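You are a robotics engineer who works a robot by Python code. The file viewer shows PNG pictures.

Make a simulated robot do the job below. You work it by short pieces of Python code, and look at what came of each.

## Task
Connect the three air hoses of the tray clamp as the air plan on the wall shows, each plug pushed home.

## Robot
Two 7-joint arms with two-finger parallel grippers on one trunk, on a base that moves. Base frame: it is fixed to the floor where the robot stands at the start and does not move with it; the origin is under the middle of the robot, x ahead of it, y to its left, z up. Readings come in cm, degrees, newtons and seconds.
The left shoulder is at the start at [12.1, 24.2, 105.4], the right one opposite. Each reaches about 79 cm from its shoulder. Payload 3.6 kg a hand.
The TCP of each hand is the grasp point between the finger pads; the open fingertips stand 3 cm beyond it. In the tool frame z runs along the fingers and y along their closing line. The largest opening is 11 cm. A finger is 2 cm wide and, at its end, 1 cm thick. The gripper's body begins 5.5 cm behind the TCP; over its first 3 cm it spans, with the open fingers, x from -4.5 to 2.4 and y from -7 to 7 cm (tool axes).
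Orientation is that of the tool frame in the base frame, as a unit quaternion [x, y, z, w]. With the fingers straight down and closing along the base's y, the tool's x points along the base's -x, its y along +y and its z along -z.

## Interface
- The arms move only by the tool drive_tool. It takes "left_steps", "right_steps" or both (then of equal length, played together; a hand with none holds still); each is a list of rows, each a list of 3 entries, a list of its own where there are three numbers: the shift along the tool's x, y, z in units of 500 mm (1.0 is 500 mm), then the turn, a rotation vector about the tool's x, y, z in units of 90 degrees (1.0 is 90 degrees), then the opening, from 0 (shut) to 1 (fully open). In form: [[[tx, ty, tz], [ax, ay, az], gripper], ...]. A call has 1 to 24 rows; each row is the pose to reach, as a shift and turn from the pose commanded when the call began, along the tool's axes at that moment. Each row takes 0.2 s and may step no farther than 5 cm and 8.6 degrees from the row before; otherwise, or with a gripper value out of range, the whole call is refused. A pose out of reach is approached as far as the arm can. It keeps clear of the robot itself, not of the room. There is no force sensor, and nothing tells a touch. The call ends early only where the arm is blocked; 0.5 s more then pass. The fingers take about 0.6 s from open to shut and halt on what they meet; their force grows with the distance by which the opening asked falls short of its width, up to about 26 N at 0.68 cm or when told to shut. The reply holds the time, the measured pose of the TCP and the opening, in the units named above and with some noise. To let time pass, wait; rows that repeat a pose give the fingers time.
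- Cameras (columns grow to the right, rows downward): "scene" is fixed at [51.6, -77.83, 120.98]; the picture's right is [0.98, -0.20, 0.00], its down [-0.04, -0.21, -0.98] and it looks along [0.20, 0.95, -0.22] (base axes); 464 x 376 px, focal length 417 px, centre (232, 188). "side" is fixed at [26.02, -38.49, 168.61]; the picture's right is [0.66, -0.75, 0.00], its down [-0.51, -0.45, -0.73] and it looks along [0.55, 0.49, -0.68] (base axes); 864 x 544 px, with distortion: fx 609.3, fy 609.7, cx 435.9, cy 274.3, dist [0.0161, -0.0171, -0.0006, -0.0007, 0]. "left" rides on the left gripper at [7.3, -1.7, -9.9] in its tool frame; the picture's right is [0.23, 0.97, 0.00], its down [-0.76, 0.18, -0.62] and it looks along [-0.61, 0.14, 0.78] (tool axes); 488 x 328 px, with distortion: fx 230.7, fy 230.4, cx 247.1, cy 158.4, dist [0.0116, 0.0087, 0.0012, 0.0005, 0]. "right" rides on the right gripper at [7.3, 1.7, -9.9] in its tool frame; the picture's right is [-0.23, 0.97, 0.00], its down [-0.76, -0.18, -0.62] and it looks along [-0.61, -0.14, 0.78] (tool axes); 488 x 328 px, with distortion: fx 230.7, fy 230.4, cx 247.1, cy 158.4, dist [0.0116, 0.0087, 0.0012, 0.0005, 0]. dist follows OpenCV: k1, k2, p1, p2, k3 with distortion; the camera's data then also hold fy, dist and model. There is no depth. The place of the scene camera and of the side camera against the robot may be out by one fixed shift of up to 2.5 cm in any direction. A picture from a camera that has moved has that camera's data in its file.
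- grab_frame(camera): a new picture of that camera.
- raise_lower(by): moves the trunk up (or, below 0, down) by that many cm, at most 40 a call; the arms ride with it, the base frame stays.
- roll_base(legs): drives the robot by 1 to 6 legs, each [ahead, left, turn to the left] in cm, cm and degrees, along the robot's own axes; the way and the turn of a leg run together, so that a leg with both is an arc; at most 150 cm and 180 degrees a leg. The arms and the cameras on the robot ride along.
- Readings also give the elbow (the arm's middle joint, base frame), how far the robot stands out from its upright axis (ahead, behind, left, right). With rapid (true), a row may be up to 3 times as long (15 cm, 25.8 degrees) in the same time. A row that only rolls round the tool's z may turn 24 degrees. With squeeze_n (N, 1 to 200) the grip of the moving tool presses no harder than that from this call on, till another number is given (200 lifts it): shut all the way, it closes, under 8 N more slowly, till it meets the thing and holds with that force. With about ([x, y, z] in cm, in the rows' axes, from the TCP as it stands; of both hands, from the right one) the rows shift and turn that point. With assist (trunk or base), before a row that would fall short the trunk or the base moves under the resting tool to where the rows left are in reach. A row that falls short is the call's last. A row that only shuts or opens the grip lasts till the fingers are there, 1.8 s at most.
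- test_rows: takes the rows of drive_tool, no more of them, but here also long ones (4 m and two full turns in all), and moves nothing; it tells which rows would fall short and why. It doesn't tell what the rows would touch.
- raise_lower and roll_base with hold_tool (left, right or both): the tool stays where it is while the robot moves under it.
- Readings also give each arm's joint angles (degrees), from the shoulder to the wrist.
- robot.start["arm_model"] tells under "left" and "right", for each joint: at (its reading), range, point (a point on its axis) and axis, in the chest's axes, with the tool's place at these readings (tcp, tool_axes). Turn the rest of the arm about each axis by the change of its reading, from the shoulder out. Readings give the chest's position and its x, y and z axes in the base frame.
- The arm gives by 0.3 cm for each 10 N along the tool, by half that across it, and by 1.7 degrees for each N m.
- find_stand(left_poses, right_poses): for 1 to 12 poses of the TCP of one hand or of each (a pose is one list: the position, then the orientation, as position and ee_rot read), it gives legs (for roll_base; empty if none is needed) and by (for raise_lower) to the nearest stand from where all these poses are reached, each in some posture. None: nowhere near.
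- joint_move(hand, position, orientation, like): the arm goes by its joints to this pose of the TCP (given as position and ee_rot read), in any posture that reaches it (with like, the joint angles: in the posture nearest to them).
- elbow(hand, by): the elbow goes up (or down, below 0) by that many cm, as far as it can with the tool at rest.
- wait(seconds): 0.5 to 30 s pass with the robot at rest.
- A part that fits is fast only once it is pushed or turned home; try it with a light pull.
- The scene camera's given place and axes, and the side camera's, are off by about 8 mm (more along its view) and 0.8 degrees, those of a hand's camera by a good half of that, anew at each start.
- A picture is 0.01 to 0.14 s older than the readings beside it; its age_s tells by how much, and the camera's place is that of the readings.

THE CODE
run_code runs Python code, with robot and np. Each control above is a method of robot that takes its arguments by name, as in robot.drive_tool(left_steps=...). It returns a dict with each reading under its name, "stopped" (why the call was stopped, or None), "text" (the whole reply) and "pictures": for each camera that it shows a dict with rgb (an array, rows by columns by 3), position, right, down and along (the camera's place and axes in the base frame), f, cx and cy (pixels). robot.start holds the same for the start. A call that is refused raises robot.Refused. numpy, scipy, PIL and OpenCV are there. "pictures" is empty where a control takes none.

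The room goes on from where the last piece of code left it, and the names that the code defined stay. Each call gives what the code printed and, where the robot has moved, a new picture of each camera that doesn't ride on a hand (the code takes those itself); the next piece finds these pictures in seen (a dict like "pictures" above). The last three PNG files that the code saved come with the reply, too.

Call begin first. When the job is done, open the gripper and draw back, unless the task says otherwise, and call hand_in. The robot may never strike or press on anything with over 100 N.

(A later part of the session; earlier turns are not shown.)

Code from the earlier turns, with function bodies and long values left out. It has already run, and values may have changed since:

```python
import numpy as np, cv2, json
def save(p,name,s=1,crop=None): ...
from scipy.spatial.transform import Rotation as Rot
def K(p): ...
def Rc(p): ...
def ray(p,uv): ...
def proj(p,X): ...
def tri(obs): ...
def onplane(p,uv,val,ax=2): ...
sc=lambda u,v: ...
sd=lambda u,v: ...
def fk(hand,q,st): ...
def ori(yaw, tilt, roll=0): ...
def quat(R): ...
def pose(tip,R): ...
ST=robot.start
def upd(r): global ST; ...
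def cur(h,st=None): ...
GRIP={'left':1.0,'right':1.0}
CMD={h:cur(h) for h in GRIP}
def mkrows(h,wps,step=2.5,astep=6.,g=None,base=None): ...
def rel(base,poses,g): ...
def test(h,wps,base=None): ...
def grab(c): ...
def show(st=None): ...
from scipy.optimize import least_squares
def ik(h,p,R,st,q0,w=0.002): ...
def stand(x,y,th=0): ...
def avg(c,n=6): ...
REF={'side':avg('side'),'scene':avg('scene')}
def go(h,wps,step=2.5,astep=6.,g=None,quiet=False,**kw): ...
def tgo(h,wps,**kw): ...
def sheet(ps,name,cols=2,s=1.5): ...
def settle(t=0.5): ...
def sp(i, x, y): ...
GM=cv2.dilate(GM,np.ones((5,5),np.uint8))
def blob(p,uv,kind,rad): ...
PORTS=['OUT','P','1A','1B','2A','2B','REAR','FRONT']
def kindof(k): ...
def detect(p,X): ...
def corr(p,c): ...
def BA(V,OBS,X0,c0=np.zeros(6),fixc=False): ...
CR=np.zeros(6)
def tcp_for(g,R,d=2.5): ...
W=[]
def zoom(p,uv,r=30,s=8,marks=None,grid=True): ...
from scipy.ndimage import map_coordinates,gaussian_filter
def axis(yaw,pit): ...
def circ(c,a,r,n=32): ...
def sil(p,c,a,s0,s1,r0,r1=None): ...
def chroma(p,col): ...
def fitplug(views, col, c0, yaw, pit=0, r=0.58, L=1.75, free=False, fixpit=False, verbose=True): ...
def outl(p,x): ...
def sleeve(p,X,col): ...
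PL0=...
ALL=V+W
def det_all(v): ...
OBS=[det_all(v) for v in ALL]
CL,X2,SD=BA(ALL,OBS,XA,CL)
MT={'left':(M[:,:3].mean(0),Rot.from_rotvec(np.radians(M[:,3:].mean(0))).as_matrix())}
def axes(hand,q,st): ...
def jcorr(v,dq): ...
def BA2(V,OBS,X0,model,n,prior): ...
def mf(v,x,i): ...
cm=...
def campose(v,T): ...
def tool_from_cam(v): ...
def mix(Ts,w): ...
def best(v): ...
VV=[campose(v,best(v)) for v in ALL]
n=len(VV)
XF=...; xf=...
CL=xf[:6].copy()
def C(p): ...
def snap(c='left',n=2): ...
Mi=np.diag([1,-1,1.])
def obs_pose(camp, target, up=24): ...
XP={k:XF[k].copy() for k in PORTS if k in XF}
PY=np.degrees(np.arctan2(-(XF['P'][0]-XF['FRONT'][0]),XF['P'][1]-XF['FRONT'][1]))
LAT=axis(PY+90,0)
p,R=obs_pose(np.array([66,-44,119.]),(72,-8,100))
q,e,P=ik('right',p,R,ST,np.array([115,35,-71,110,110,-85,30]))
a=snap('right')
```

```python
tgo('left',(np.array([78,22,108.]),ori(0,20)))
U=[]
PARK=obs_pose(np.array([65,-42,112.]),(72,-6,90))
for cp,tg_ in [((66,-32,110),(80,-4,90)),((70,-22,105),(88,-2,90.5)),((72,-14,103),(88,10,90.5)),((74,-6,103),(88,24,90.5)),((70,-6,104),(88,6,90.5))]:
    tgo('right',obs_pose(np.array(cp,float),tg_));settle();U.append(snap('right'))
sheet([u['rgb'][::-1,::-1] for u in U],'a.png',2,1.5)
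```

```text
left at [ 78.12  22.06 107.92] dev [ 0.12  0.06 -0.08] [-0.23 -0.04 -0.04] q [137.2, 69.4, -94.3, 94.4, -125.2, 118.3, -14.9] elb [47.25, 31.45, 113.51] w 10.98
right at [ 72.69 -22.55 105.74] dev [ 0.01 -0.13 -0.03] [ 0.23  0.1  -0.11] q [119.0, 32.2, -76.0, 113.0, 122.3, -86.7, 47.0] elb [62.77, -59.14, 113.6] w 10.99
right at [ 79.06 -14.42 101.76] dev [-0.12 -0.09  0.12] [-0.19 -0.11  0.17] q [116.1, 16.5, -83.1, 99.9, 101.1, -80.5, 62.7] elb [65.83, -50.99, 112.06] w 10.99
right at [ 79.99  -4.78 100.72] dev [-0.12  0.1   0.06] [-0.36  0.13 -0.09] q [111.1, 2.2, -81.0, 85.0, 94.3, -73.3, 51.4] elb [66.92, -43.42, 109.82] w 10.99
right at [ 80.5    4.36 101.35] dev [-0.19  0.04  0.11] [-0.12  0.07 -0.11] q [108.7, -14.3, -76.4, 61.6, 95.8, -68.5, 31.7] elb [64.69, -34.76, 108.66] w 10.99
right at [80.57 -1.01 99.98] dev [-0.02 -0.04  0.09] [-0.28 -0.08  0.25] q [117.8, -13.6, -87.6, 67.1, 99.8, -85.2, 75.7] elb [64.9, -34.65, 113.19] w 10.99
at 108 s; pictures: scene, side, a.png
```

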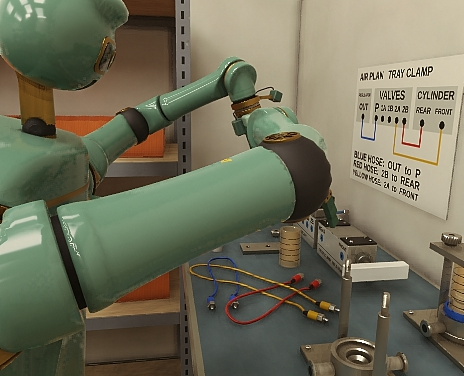

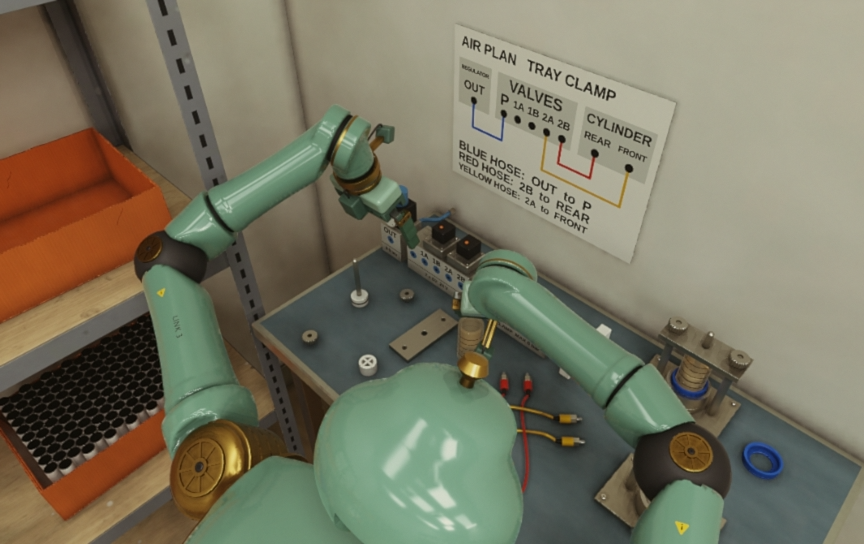

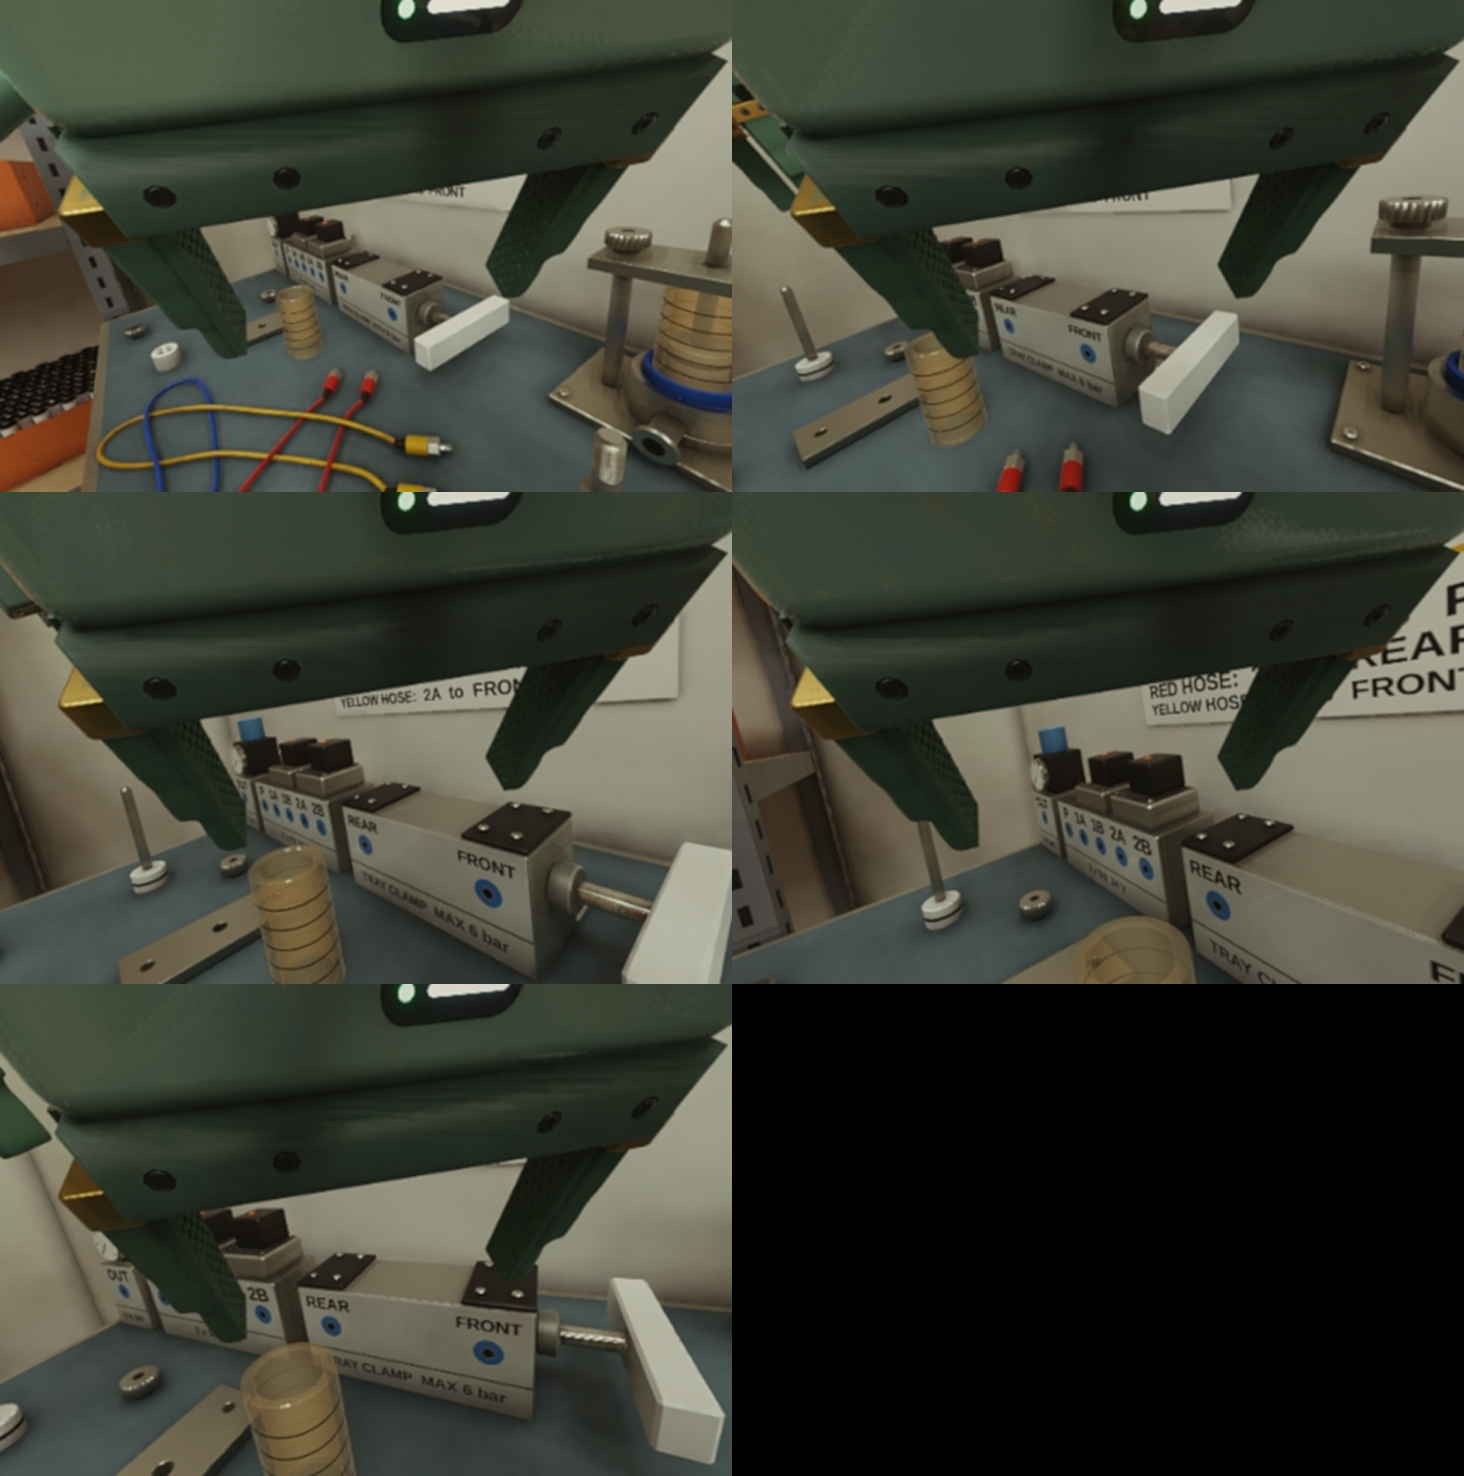

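```python
tgo('right',[obs_pose(np.array([70,-14,106.]),(88,10,90.5)),obs_pose(np.array([66,-30,111.]),(80,-4,90)),PARK])
GMR=GM[:,::-1].copy();GMR=np.roll(GMR,7,1)
XK=dict(XF);XK.update(XP)
def detR(u,ks):
    c=C(u);o={}
    for k in ks:
        x=XK[k];uv=proj(c,x);z=(x-c['position'])@c['along']
        if not(5<uv[0]<483 and 5<uv[1]<323) or GMR[int(uv[1]),int(uv[0])]: continue
        if k in PL0: b=sleeve(c,x,k[0])
        else:
            kind,r=kindof(k);b=blob(c,uv,kind,r*c['f']/z+1.5)
        if b is not None:o[k]=b
    return o
for it in range(2):
    OR=[detR(u,PORTS+['h1','h2','h3','r1','r2','y1']) for u in U]
    def f(c): return np.concatenate([(np.atleast_2d(proj(corr(campose(u,best(u)),c),[XK[k] for k in o]))-np.array(list(o.values()))).ravel() for u,o in zip(U,OR)]+[c*.6])
    s=least_squares(f,CR,loss='soft_l1',f_scale=.4);CR=s.x;print(CR,np.sqrt(np.mean(s.fun**2)))
for u,o in zip(U,OR): print({k:(proj(C(u),XK[k])-o[k]).round(1).tolist() for k in o})
# fixed cameras against the model
FC={}
obs={'side':{'OUT':sd(152,268),'P':sd(220,313),'2A':sd(326,383),'2B':sd(364,408),'REAR':sd(444,461),'FRONT':sd(589,555),'r1':sd(492,702),'r2':sd(564,706),'y1':(565,418.5),'y2':(568,441),'b1':(464,481)},
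'scene':{'OUT':sc(473,229),'P':sc(502,254),'2A':sc(549,297),'2B':sc(567,315),'REAR':sc(606,351),'FRONT':sc(687,424),'r1':sc(510,513),'r2':sc(578,537),'y1':sc(620,624),'y2':sc(570,662),'b1':sc(163,604)}}
for c in obs:
    o={k:np.array(v)-.4 for k,v in obs[c].items()}
    s=least_squares(lambda x:np.r_[(proj(corr(REF[c],x),[XK[k] for k in o])-np.array(list(o.values()))).ravel(),x*.2],np.zeros(6),loss='soft_l1');FC[c]=s.x;print(c,s.x,np.sqrt(np.mean(s.fun**2)))
def C(p):
    if p.get('cam')=='left': return corr(campose(p,best(p)),CL)
    if p.get('cam')=='right': return corr(campose(p,best(p)),CR)
    return corr(p,FC['side' if p['rgb'].shape[1]==864 else 'scene'])
for k in ['cyltop','rodtop','knob','white','post1','post2','corner','bar']:
    a,b={'cyltop':(sc(480,316),sd(393,517)),'rodtop':(sc(306,163),sd(44,329)),'knob':(sc(520,82),sd(178,120)),'corner':(sc(35,287),(254,326)),'post1':(sc(711,440),(652,434)),'post2':(sc(864,572),(723,482)),'bar':(sc(950,455),sd(812,537)),'white':(sc(186,362),sd(83,630))}[k]
    print(k,tri([(C(REF['scene']),np.array(a)-.4),(C(REF['side']),np.array(b)-.4)]))
print('gauge',tri([(C(REF['scene']),sc(478,153)),(C(REF['side']),sd(146,205))]))
hz=lambda L:np.array([onplane(C(REF['side']),(340+x/4,300+y/4),86.9) for x,y in L])
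H={'b':hz([(465,695),(440,630),(390,580),(290,510),(210,440),(182,380),(200,345),(245,332),(300,355),(370,415),(470,520),(540,630)]),
'y':hz([(855,472),(790,445),(700,428),(560,418),(420,410),(300,420),(210,440),(165,475),(157,515),(190,550),(260,562),(360,548),(480,520),(600,518),(740,523),(820,535),(865,562)]),
'r':hz([(657,378),(625,430),(605,520),(593,620),(603,710),(640,775),(690,793),(735,765),(750,680),(740,540),(728,450),(735,410),(752,383)])}
for k,h in H.items(): print(k,np.linalg.norm(np.diff(h,axis=0),axis=1).sum(),h[:,:2].round(1).tolist())
```

```text
right at [ 68.66 -30.86 108.21] dev [-0.23  0.    0.11] [-0.01 -0.15  0.15] q [113.5, 47.8, -64.7, 119.3, 140.4, -94.2, 26.7] elb [58.17, -66.23, 110.94] w 10.99
[ 0.75  0.    0.13  0.32 -0.19  0.05] 1.349025017789872
[ 0.99  0.23 -0.47  0.32 -0.23 -0.15] 0.9553412301403127
{'1B': [-0.9, -0.8], '2A': [-0.8, -0.6], '2B': [-1.0, -0.6], 'REAR': [0.9, 0.2], 'FRONT': [1.0, 0.1], 'h2': [1.1, 0.6], 'r1': [1.5, 0.2], 'r2': [1.6, -0.1], 'y1': [-0.5, 1.2]}
{'REAR': [0.1, 0.1], 'FRONT': [0.0, 0.1], 'h1': [-2.1, 1.5], 'h2': [0.2, 0.5]}
{'P': [3.3, 0.6], '1A': [-2.0, -0.7], '1B': [-2.3, -0.8], '2A': [-2.2, -0.8], '2B': [-1.0, -0.4], 'REAR': [0.1, -0.0], 'FRONT': [0.2, -0.0], 'h2': [0.1, 0.1], 'h3': [-0.1, -0.2]}
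{'OUT': [0.5, 0.6], 'P': [2.3, 1.1], '1A': [-2.0, -0.2], '1B': [-0.8, 0.1], '2A': [-0.0, 0.3], '2B': [-0.1, 0.4], 'REAR': [-0.5, 0.6], 'h1': [0.6, 0.3]}
{'2B': [0.4, -0.7], 'REAR': [0.0, -0.7], 'FRONT': [-0.2, -1.3], 'h1': [0.3, -1.1]}
side [-1.2   0.21 -0.69  0.33 -0.32  0.32] 0.23294950931970632
scene [-1.63 -1.22  1.51 -0.16  0.06 -0.41] 0.4637312449605427
cyltop (array([79.86,  4.2 , 93.96]), [0.15, 0.15])
rodtop (array([75.96, 27.91, 96.9 ]), [0.01, 0.01])
knob (array([ 92.53,  32.68, 101.  ]), [0.09, 0.09])
white (array([65.82, 14.99, 88.43]), [0.07, 0.07])
post1 (array([ 75.36, -29.32, 100.84]), [0.13, 0.13])
post2 (array([ 74.94, -38.79, 100.91]), [0.2, 0.2])
corner (array([58.81, 37.96, 86.26]), [0.03, 0.03])
bar (array([ 95.85, -13.4 ,  92.07]), [0.03, 0.03])
gauge (array([89.68, 32.91, 95.74]), [0.1, 0.1])
b 40.6175521717513 [[60.5, -9.3], [61.9, -6.9], [62.2, -4.1], [62.0, 0.9], [62.2, 5.5], [63.5, 8.4], [65.3, 9.1], [67.0, 8.1], [67.6, 5.6], [67.3, 1.5], [66.3, -4.7], [64.4, -9.7]]
y 58.93790992523711 [[78.0, -14.7], [77.3, -12.0], [75.6, -8.9], [72.3, -4.4], [68.8, 0.1], [65.3, 3.4], [62.2, 5.5], [59.9, 5.7], [58.4, 4.6], [58.1, 2.5], [59.5, 0.1], [62.5, -2.3], [66.5, -5.0], [69.7, -8.4], [73.1, -12.6], [74.7, -15.3], [74.8, -17.2]]
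r 38.79503223024073 [[76.4, -6.1], [73.5, -6.7], [69.7, -8.6], [66.0, -10.9], [63.4, -13.5], [62.3, -16.0], [62.9, -17.7], [64.8, -18.3], [67.9, -16.8], [72.5, -13.1], [75.5, -10.3], [77.2, -9.4], [78.8, -9.2]]
at 112 s; pictures: scene, side
```

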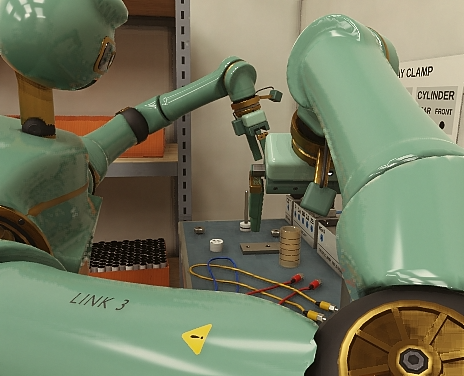

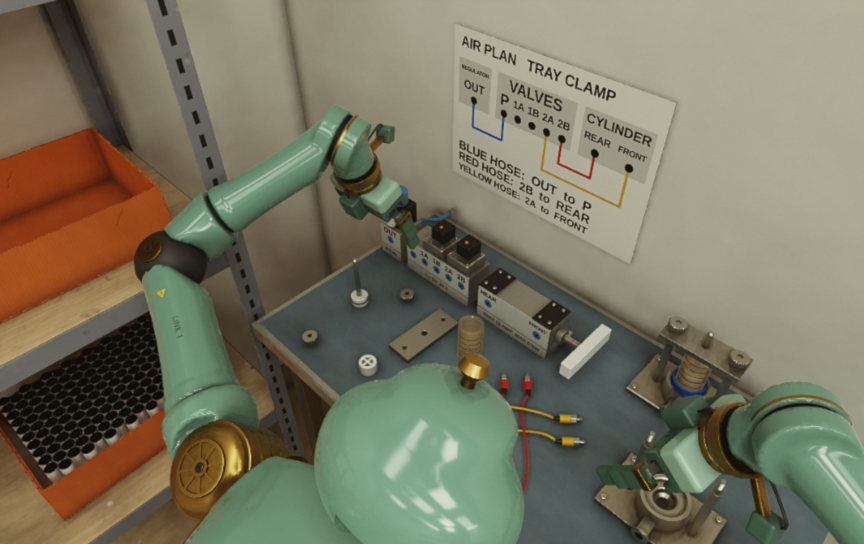

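```python
def ring(c,k,rad=1.25):
    # offset (lateral, up; cm) of the blue ring on the face plane, and its pixel
    g=np.arange(-rad,rad+.001,.05);A,B=np.meshgrid(g,g);off=np.zeros(2);ch=c['rgb'][...,2].astype(float)-c['rgb'][...,0]
    from scipy.ndimage import binary_fill_holes,binary_erosion
    for it in range(3):
        P=XP[k]+np.outer(A.ravel()+off[0],LAT)+np.outer(B.ravel()+off[1],[0,0,1.]);uv=proj(c,P)
        s=map_coordinates(ch,[uv[:,1],uv[:,0]],order=1,mode='nearest').reshape(A.shape);rr=np.hypot(A,B)
        bg=np.median(s[(rr>rad-.15)&(rr<rad)]);mx=np.percentile(s[rr<rad],92)
        if mx-bg<15: return None
        a=np.clip((s-bg-.2*(mx-bg))/(.45*(mx-bg)),0,1)*(rr<rad);a=np.maximum(a,binary_erosion(binary_fill_holes(a>.3),iterations=2))
        off=off+np.array([(a*A).sum(),(a*B).sum()])/a.sum()
    return off,proj(c,XP[k]+off[0]*LAT+[0,0,off[1]]),a.sum()*.0025
for it in range(2):
    for u,o in zip(U,OR):
        for k in list(o):
            if k in PORTS:
                r_=ring(C(u),k)
                if r_ is not None:o[k]=r_[1]
    s=least_squares(f,CR,loss='soft_l1',f_scale=.3);CR=s.x;print(CR,np.sqrt(np.mean(s.fun**2)))
for u,o in zip(U,OR): print({k:(proj(C(u),XK[k])-o[k]).round(1).tolist() for k in o})
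xb1=fitplug([C(W[i]) for i in (0,1,2,3,4)],'b',XF['b1'],-93,free=True)
T=20
R=ori(xb1[3],T);G=np.r_[xb1[:2],86.9]-0.1*axis(xb1[3],0)
tgo('left',[(np.array([70,4,106.]),ori(-40,20)),(tcp_for(G+[0,0,10],R,2.75),R)],g=.24)
tgo('left',(tcp_for(G+[0,0,3],R,2.75),R))
tgo('right',obs_pose(np.array([65,-37,105.]),(60.4,-11,88),up=18));settle()
a=snap();b=snap('right');print(ST['left_grip_width'])
sheet([a,b['rgb'][::-1,::-1]],'a.png',2,1.8)
```

```text
[ 0.72  0.09 -0.44  0.09  0.28 -0.05] 0.5269488758861794
[ 0.71  0.09 -0.44  0.08  0.31 -0.04] 0.5265811055501687
{'1B': [0.0, -0.4], '2A': [0.3, 0.0], '2B': [0.1, -0.0], 'REAR': [0.1, -0.2], 'FRONT': [0.3, -0.1], 'h2': [0.1, 0.2], 'r1': [1.0, -0.1], 'r2': [1.1, -0.4], 'y1': [-0.8, 0.8]}
{'REAR': [-0.4, -0.1], 'FRONT': [-0.1, 0.0], 'h1': [-2.7, 1.3], 'h2': [-0.5, 0.5]}
{'P': [-0.0, -0.3], '1A': [0.1, 0.1], '1B': [0.0, -0.3], '2A': [0.0, -0.3], '2B': [0.1, -0.2], 'REAR': [0.0, -0.1], 'FRONT': [0.1, -0.0], 'h2': [0.2, 0.1], 'h3': [0.0, 0.1]}
{'OUT': [-0.2, 0.3], 'P': [-0.1, 0.3], '1A': [-0.3, 0.3], '1B': [-0.3, 0.2], '2A': [-0.2, 0.2], '2B': [-0.3, 0.3], 'REAR': [-0.6, 0.5], 'h1': [1.1, 0.1]}
{'2B': [0.3, -0.6], 'REAR': [0.2, -0.6], 'FRONT': [-0.1, -1.0], 'h1': [0.7, -0.9]}
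plug [ 60.36 -10.86  87.11 -92.21  12.08   0.58   1.54] rms 0.38
left at [ 60.42 -10.07  99.37] dev [ 0.02 -0.25 -0.11] [ 0.19 -0.19 -0.23] q [124.5, 48.9, -83.5, 135.6, -92.2, 90.0, -30.8] elb [57.14, 25.0, 113.69] w 2.67
left at [60.53 -9.99 92.5 ] dev [ 0.13 -0.17  0.02] [ 0.13 -0.06 -0.  ] q [115.9, 49.9, -90.1, 139.7, -103.3, 83.0, -26.7] elb [57.69, 25.49, 110.1] w 2.67
right at [ 64.48 -24.95 101.96] dev [-0.11  0.01  0.  ] [0.09 0.03 0.05] q [101.5, 39.7, -62.8, 123.7, 136.1, -87.8, 11.8] elb [61.61, -62.72, 105.56] w 10.99
2.67
at 118 s; pictures: scene, side, a.png
```

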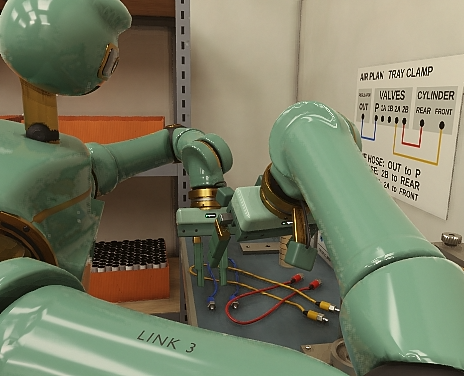

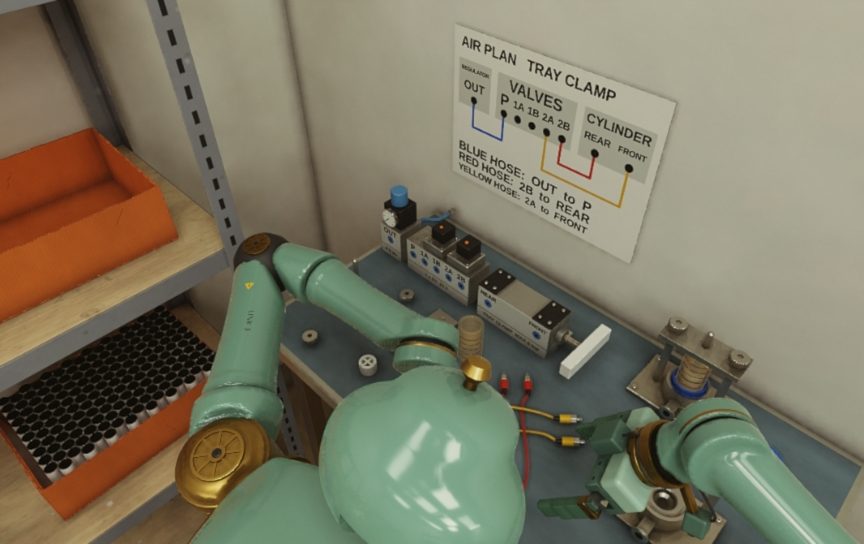

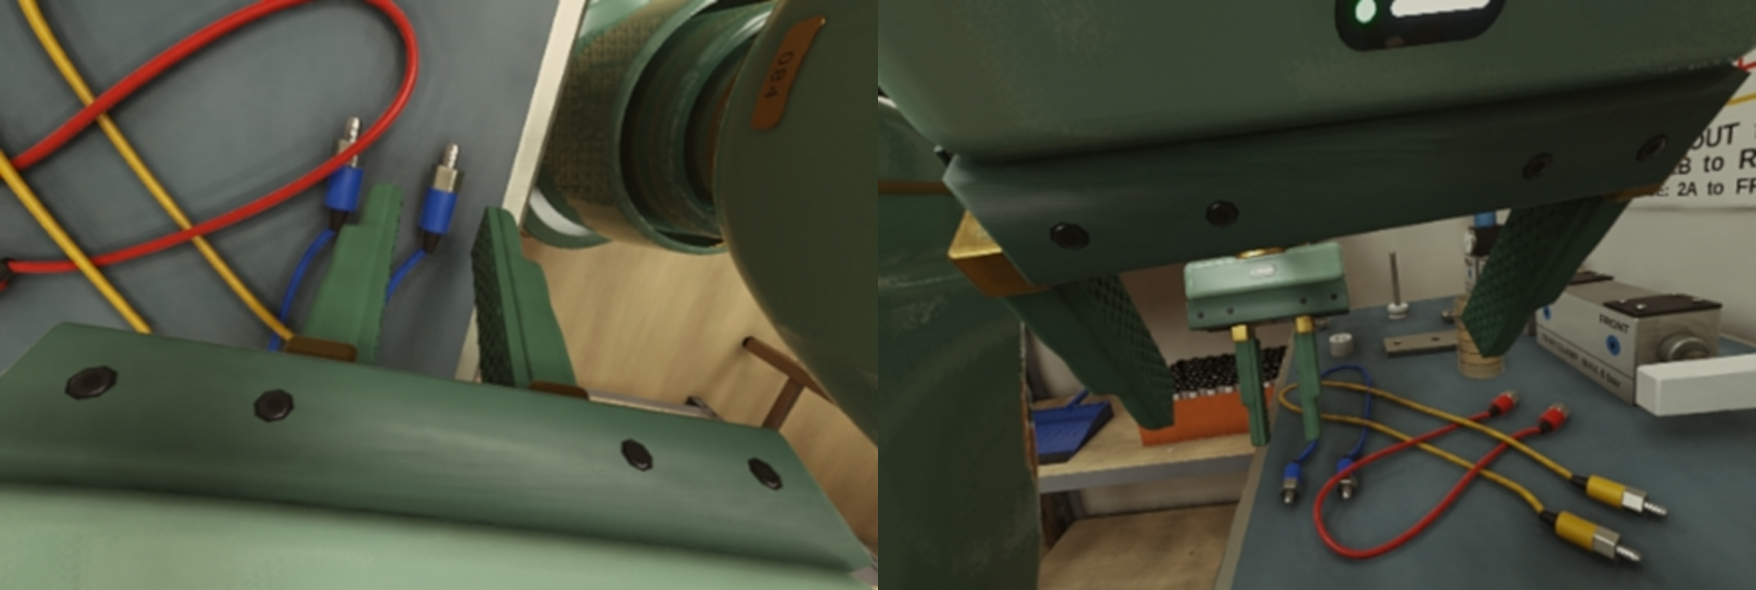

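```python
def fitp(views,col,x0,free,verbose=True,its=4,keep=None):
    # x=[cx,cy,cz,yaw,pitch,r,L]; free: indices fitted
    x=np.array(x0,float);free=list(free)
    for it in range(its):
        E=[]
        for p in views:
            ch=chroma(p,col);P,_=sil(p,x[:3],axis(x[3],x[4]),-x[6]/2,x[6]/2,x[5]);cen=P[:-1].mean(0)
            d=np.r_[0,np.cumsum(np.linalg.norm(np.diff(P,axis=0),axis=1))];t=np.arange(0,d[-1],1.0)
            Q=np.c_[np.interp(t,d,P[:,0]),np.interp(t,d,P[:,1])];Tn=np.roll(Q,-1,0)-np.roll(Q,1,0);N=np.c_[Tn[:,1],-Tn[:,0]];N/=np.linalg.norm(N,axis=1)[:,None]
            N*=np.sign(((Q-cen)*N).sum(1))[:,None];s=np.arange(-5,5.01,.25) if it<its-2 else np.arange(-2.5,2.51,.25);e=[]
            for q,n in zip(Q,N):
                pr=map_coordinates(ch,[q[1]+s*n[1],q[0]+s*n[0]],order=1,mode='nearest');g=-np.gradient(gaussian_filter(pr,2));i=np.argmax(g)
                if 0<i<len(s)-1 and pr.max()-pr.min()>25:
                    w=np.clip(g-0.5*g[i],0,None);e.append(q+n*(w*s).sum()/w.sum())
            E.append(np.array(e))
        def f(z):
            y=x.copy();y[free]=z;rr=[]
            for p,e in zip(views,E):
                if len(e)==0: continue
                _,eq=sil(p,y[:3],axis(y[3],y[4]),-y[6]/2,y[6]/2,y[5]);rr.append((e@eq[:,:2].T+eq[:,2]).max(1))
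            return np.concatenate(rr)
        s=least_squares(f,x[free],loss='soft_l1',f_scale=.4,x_scale=np.array([.1,.1,.1,1,1,.1,.1])[free]);x[free]=s.x
    if verbose: print('plug',x,'rms',np.sqrt(np.mean(s.fun**2)).round(2))
    return x
for v in [a,W[1],W[2],W[4]]: x=fitp([C(v)],'b',[60.36,-10.86,86.9,-93,0,.6,1.72],[0,1,3,5,6])
x=fitp([C(a)],'b',[60.36,-10.86,86.9,-93,0,.6,1.72],[0,1,3,5,6])
def fingers(c,Tl,w,z1=3.0):
    p,R=Tl;o=[]
    for sg in (1,-1):
        for y in (w/2,w/2+1):
            o.append(proj(c,[p+R@np.array([xx,sg*y,zz]) for xx,zz in [(1,0),(1,z1),(-1,z1),(-1,0)]]))
    return o
Tl=best(a)
sheet([zoom(a,proj(C(a),x[:3]),50,8,outl(C(a),x)+fingers(C(a),Tl,2.67)),zoom(b,proj(C(b),x[:3]+[0,0,2]),50,8,outl(C(b),x)+fingers(C(b),Tl,2.67))[::-1,::-1]],'a.png',2,1)
```

```text
plug [ 60.31 -10.82  86.9  -94.16   0.     0.6    1.55] rms 0.17
plug [ 60.34 -10.82  86.9  -94.63   0.     0.59   1.69] rms 0.16
plug [ 60.34 -10.84  86.9  -94.07   0.     0.6    1.68] rms 0.13
plug [ 60.3  -10.95  86.9  -94.82   0.     0.59   1.43] rms 0.12
plug [ 60.31 -10.82  86.9  -94.16   0.     0.6    1.55] rms 0.17
at 118 s; pictures: a.png
```

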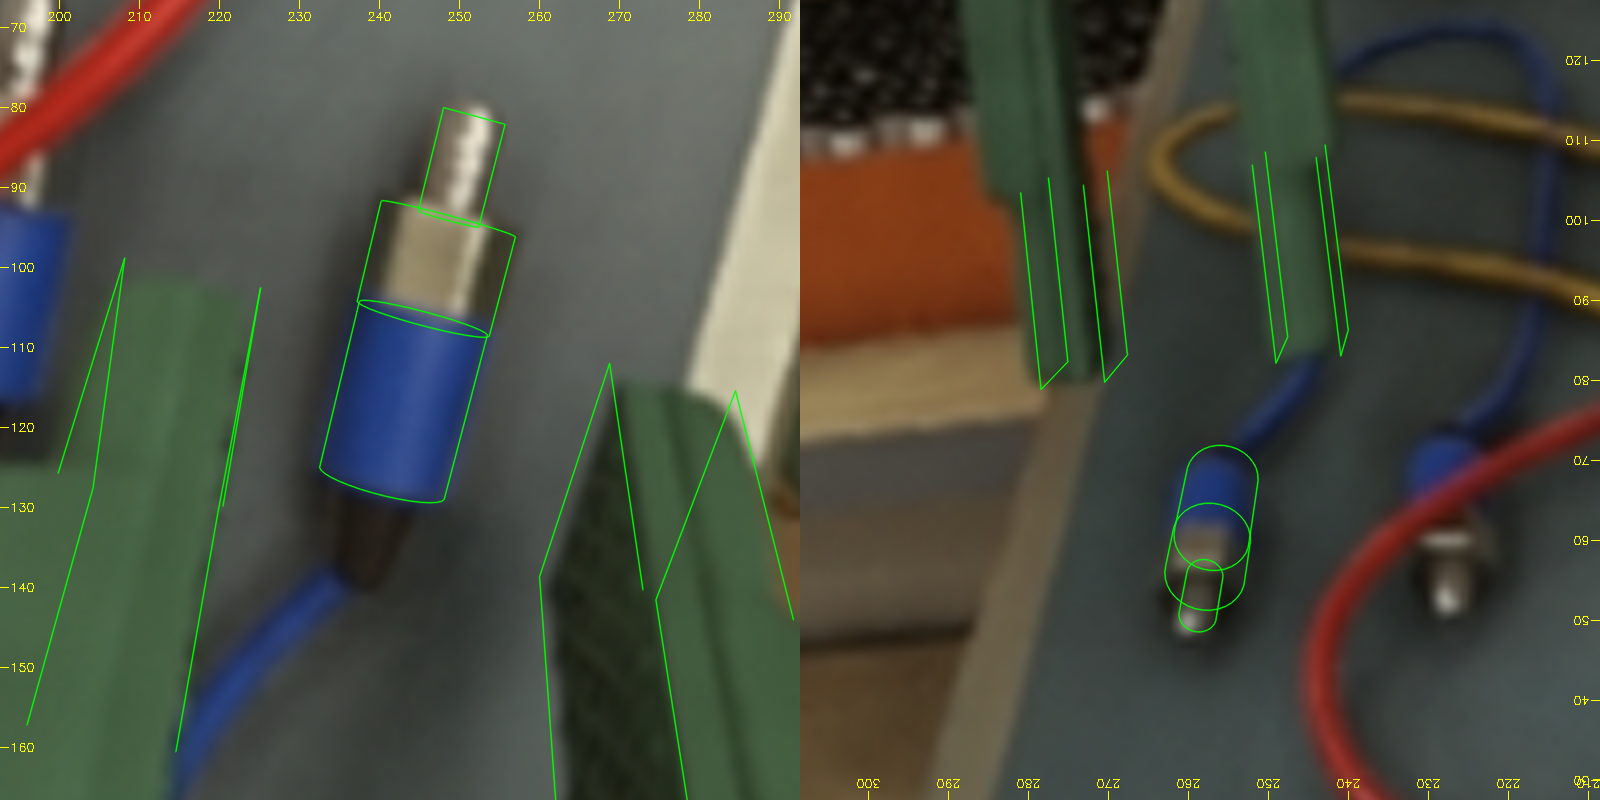

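```python
RP,LP=0.6,1.7
def grip(h,g,n=1,**kw):
    GRIP[h]=g
    r=upd(robot.drive_tool(**{h+'_steps':[[[0,0,0],[0,0,0],float(g)]]*n},**kw));return r[h+'_grip_width']
yaw=-94.2;R=ori(yaw,T);G=np.array([60.33,-10.83,86.9])-0.1*axis(yaw,0)
go('left',(tcp_for(G+[0,0,1.0],R,2.75),R),step=1)
go('left',(tcp_for(G+[0,0,.3],R,2.75),R),step=.4)
go('left',(tcp_for(G,R,2.75),R),step=.2);settle()
a0=snap();b0=snap('right');print(best(a0)[0]-CMD['left'][0])
print(grip('left',0));settle()
a1=snap();b1=snap('right');print(best(a1)[0]-CMD['left'][0],ST['left_grip_width'])
sheet([zoom(a0,(245,115),50,6),zoom(b0,(256,65),30,10)[::-1,::-1],zoom(a1,(245,115),50,6),zoom(b1,(256,65),30,10)[::-1,::-1]],'a.png',2,1)
```

```text
left at [60.51 -9.94 90.4 ] dev [ 0.1  -0.15 -0.08] [ 0.04 -0.01 -0.08] q [113.4, 49.8, -92.3, 139.8, -106.0, 81.3, -28.3] elb [57.64, 25.26, 108.73] w 2.67
left at [ 60.39 -10.09  89.68] dev [-0.02 -0.3  -0.1 ] [ 0.04 -0.01 -0.08] q [112.4, 49.9, -93.1, 139.9, -107.4, 80.7, -28.0] elb [57.7, 25.3, 108.71] w 2.67
left at [60.48 -9.95 89.43] dev [ 0.07 -0.16 -0.05] [ 0.04 -0.01 -0.08] q [112.1, 49.9, -93.4, 139.9, -107.8, 80.5, -28.0] elb [57.84, 25.37, 108.39] w 2.67
[ 0.04 -0.11 -0.05]
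1.2
[ 0.01 -0.1  -0.02] 1.19
at 124 s; pictures: scene, side, a.png
```

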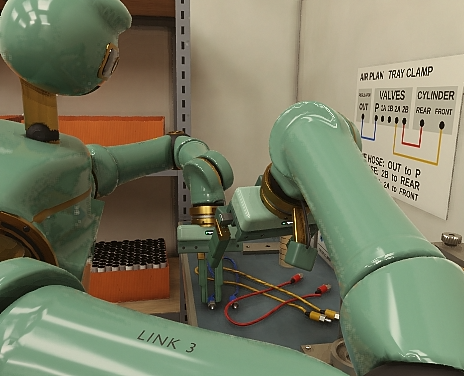

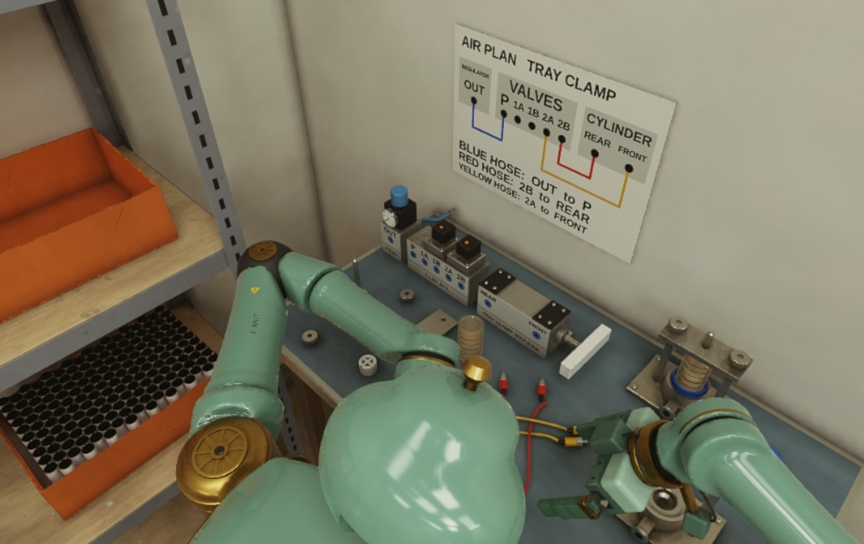

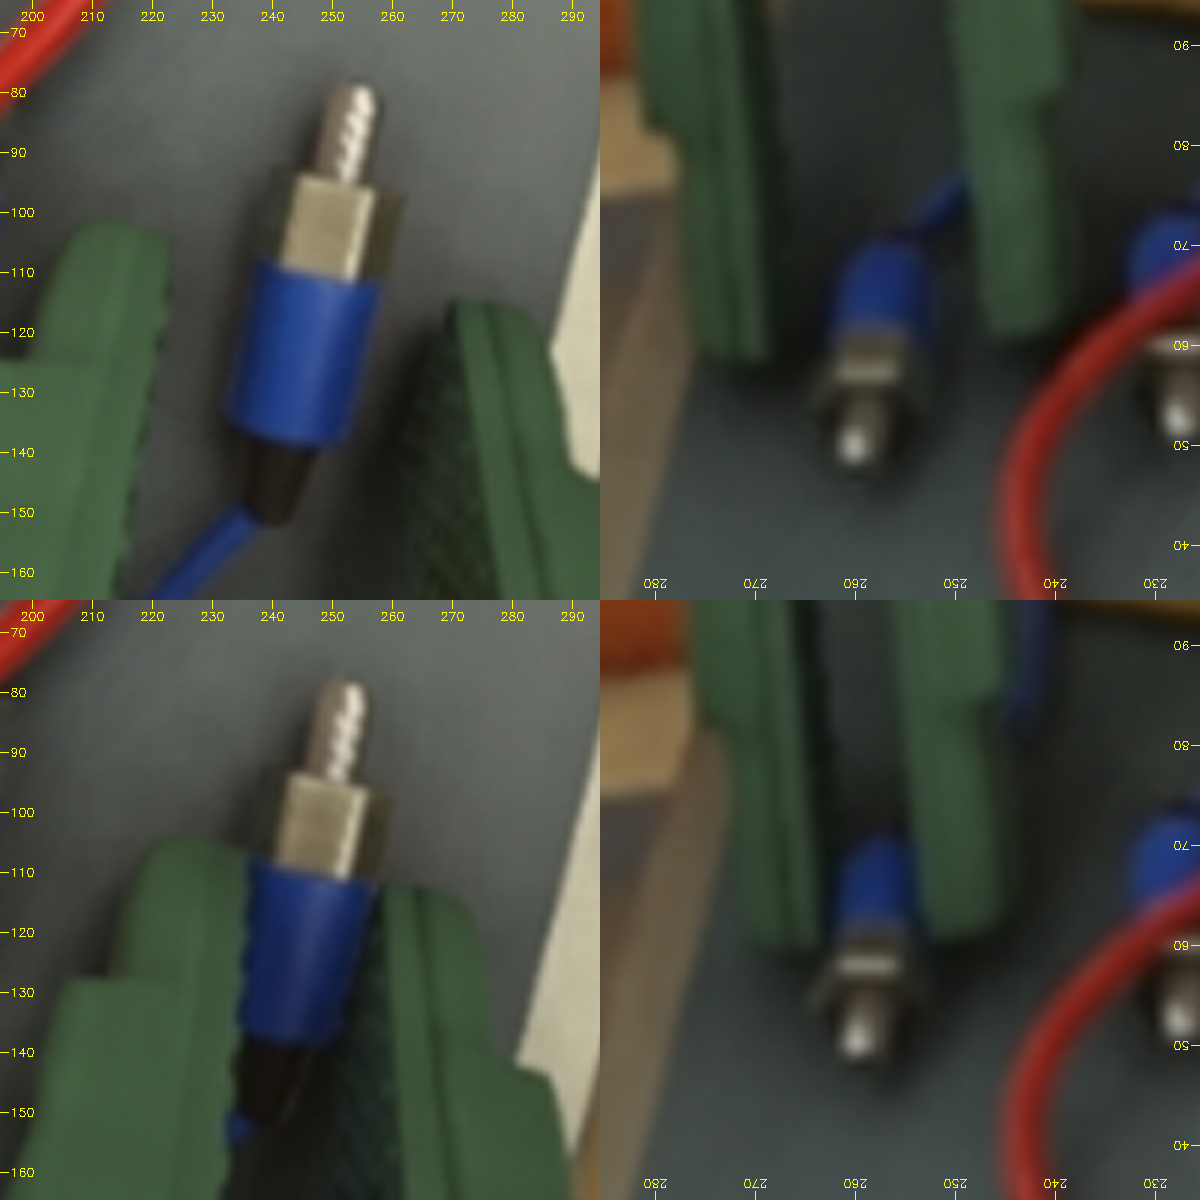

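```python
settle(2);b2=snap('right')
sheet([x_['rgb'][::-1,::-1][130:,120:] for x_ in (b,b0,b1,b2)],'a.png',2,2.3)
```

```text
at 130 s; pictures: scene, side, a.png
```

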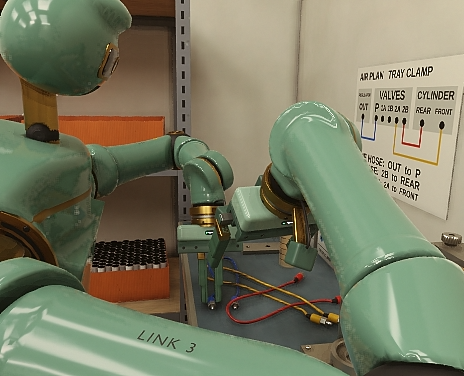

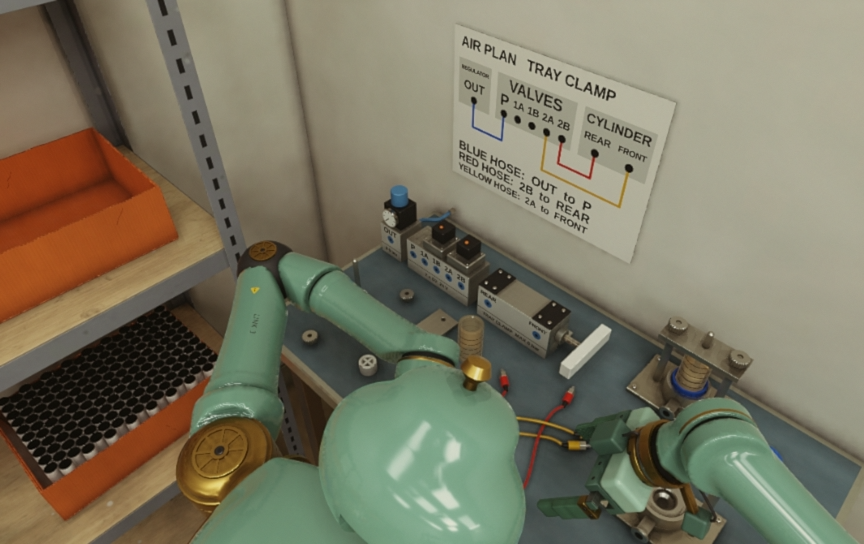

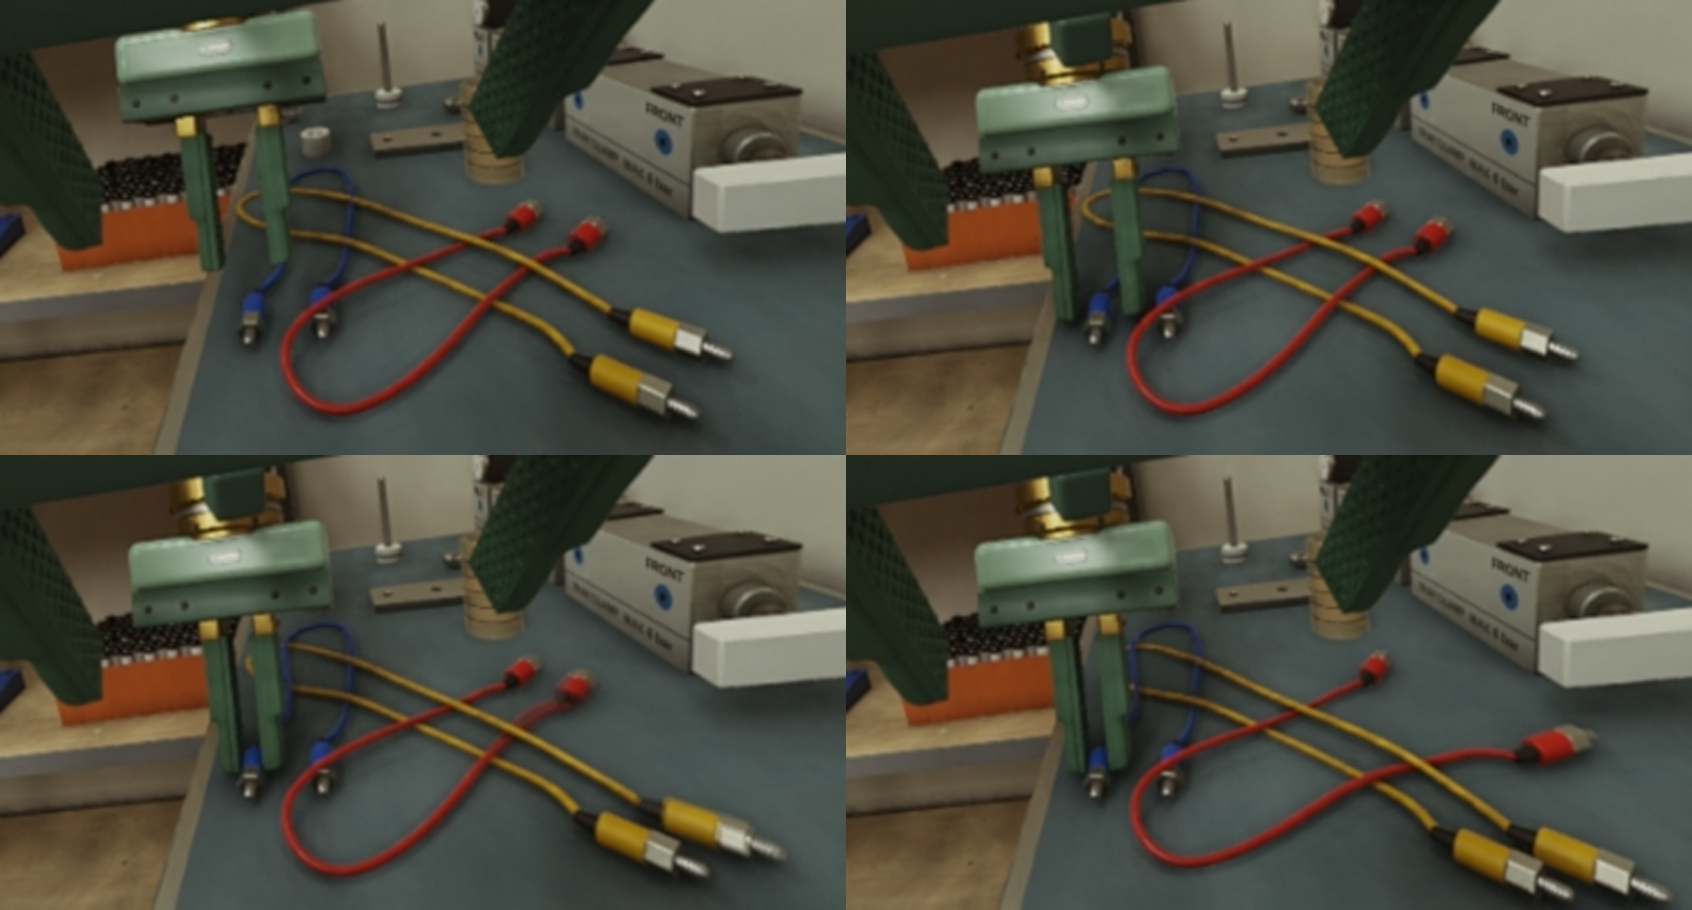

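```python
L=[]
for i in range(4):
    settle(1.5);L.append(snap('right',1))
sheet([x_['rgb'][::-1,::-1][130:,120:] for x_ in L],'a.png',2,2.3)
```

```text
at 141 s; pictures: scene, side, a.png
```

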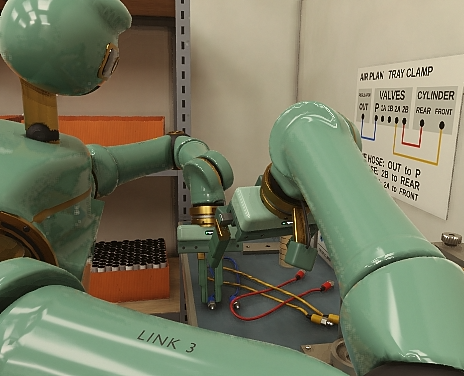

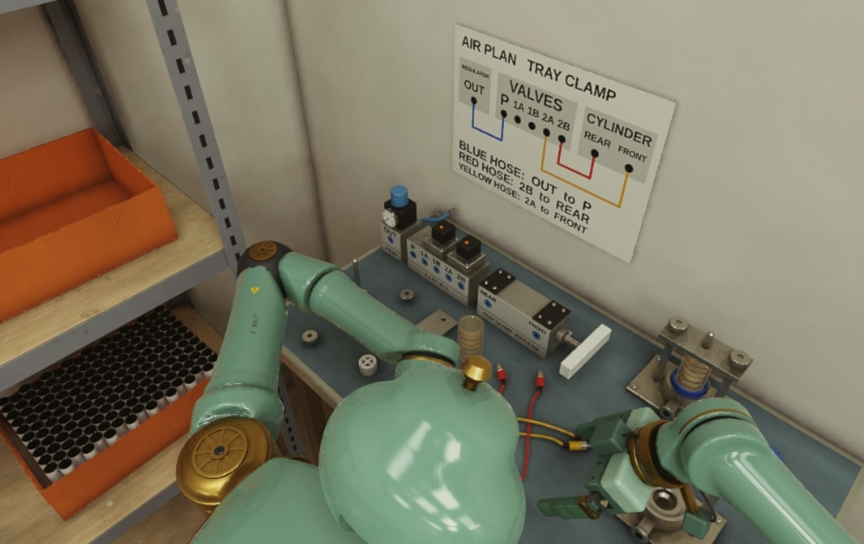

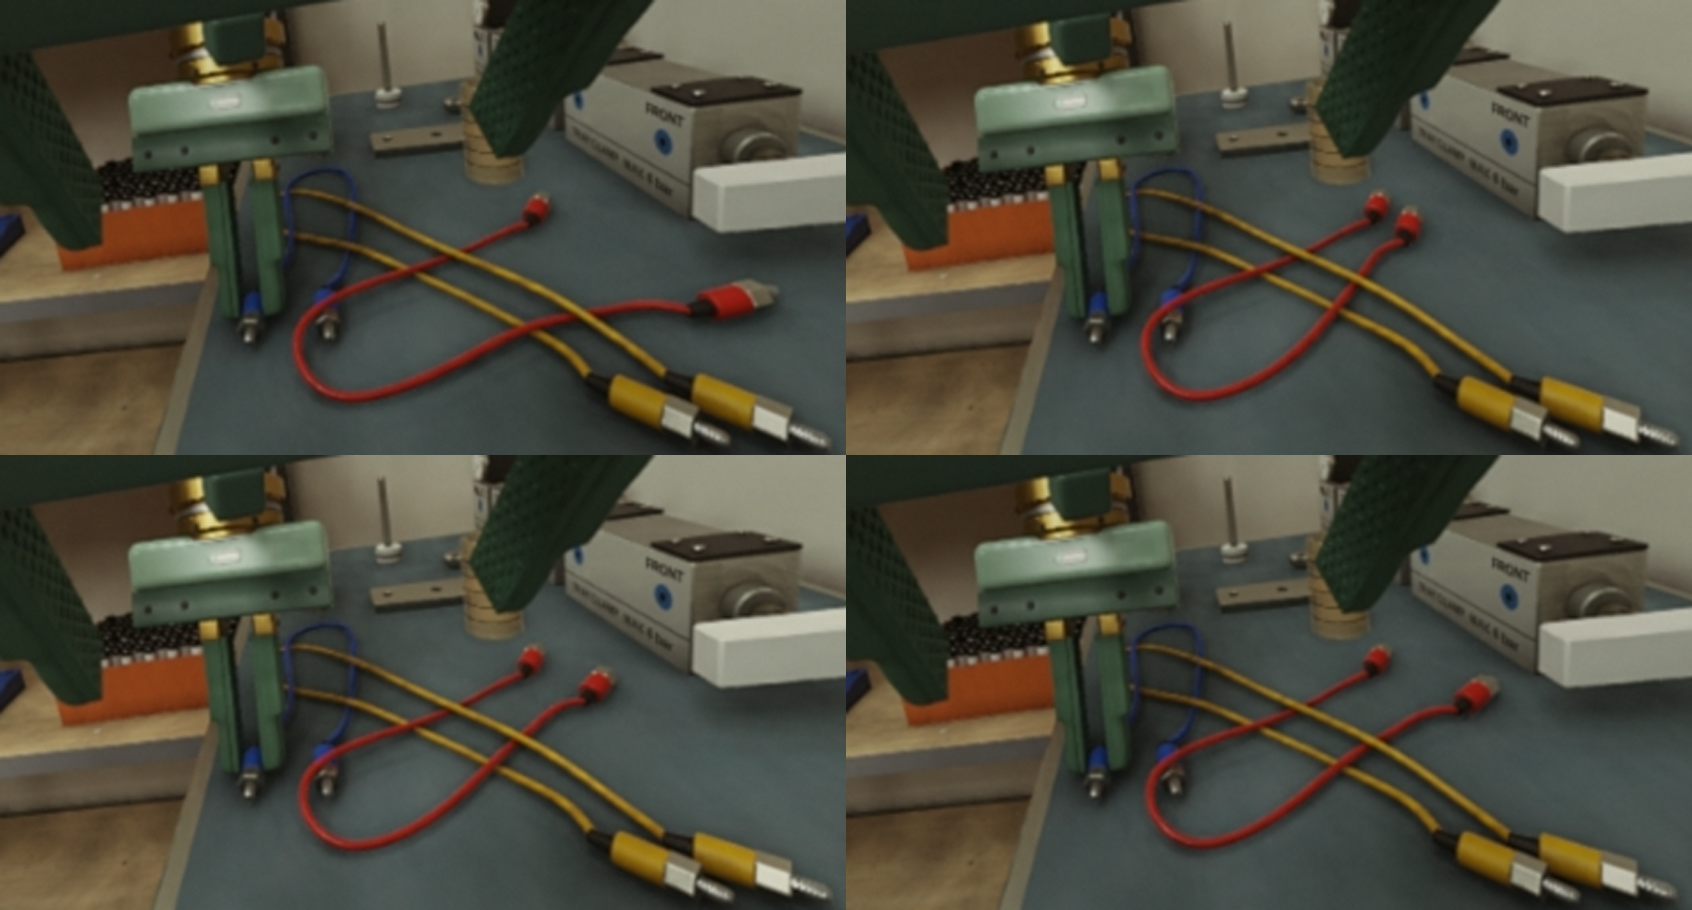

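```python
DG=2.75
def PP(g,yaw,t=None,roll=0):
    R=ori(yaw,T if t is None else t,roll);return (tcp_for(g,R,DG),R)
tgo('left',[PP(G+[0,0,3],yaw),PP([62,-8,95],-80),PP([66,-2,101],-40),PP([69,3,102],0)],step=1.5,astep=4)
settle();a2=snap(n=1);b2=snap('right',1)
sheet([a2,b2['rgb'][::-1,::-1]],'a.png',2,1.8)
sheet([zoom(a1,(245,115),50,6),zoom(a2,(245,115),50,6)],'b.png',2,1)
```

```text
left at [ 67.96   3.02 104.55] dev [-0.1   0.02 -0.03] [ 0.11 -0.04  0.02] q [135.9, 60.4, -88.2, 130.7, -118.2, 116.4, 31.7] elb [50.91, 29.05, 115.47] w 1.19
at 152 s; pictures: scene, side, a.png, b.png
```

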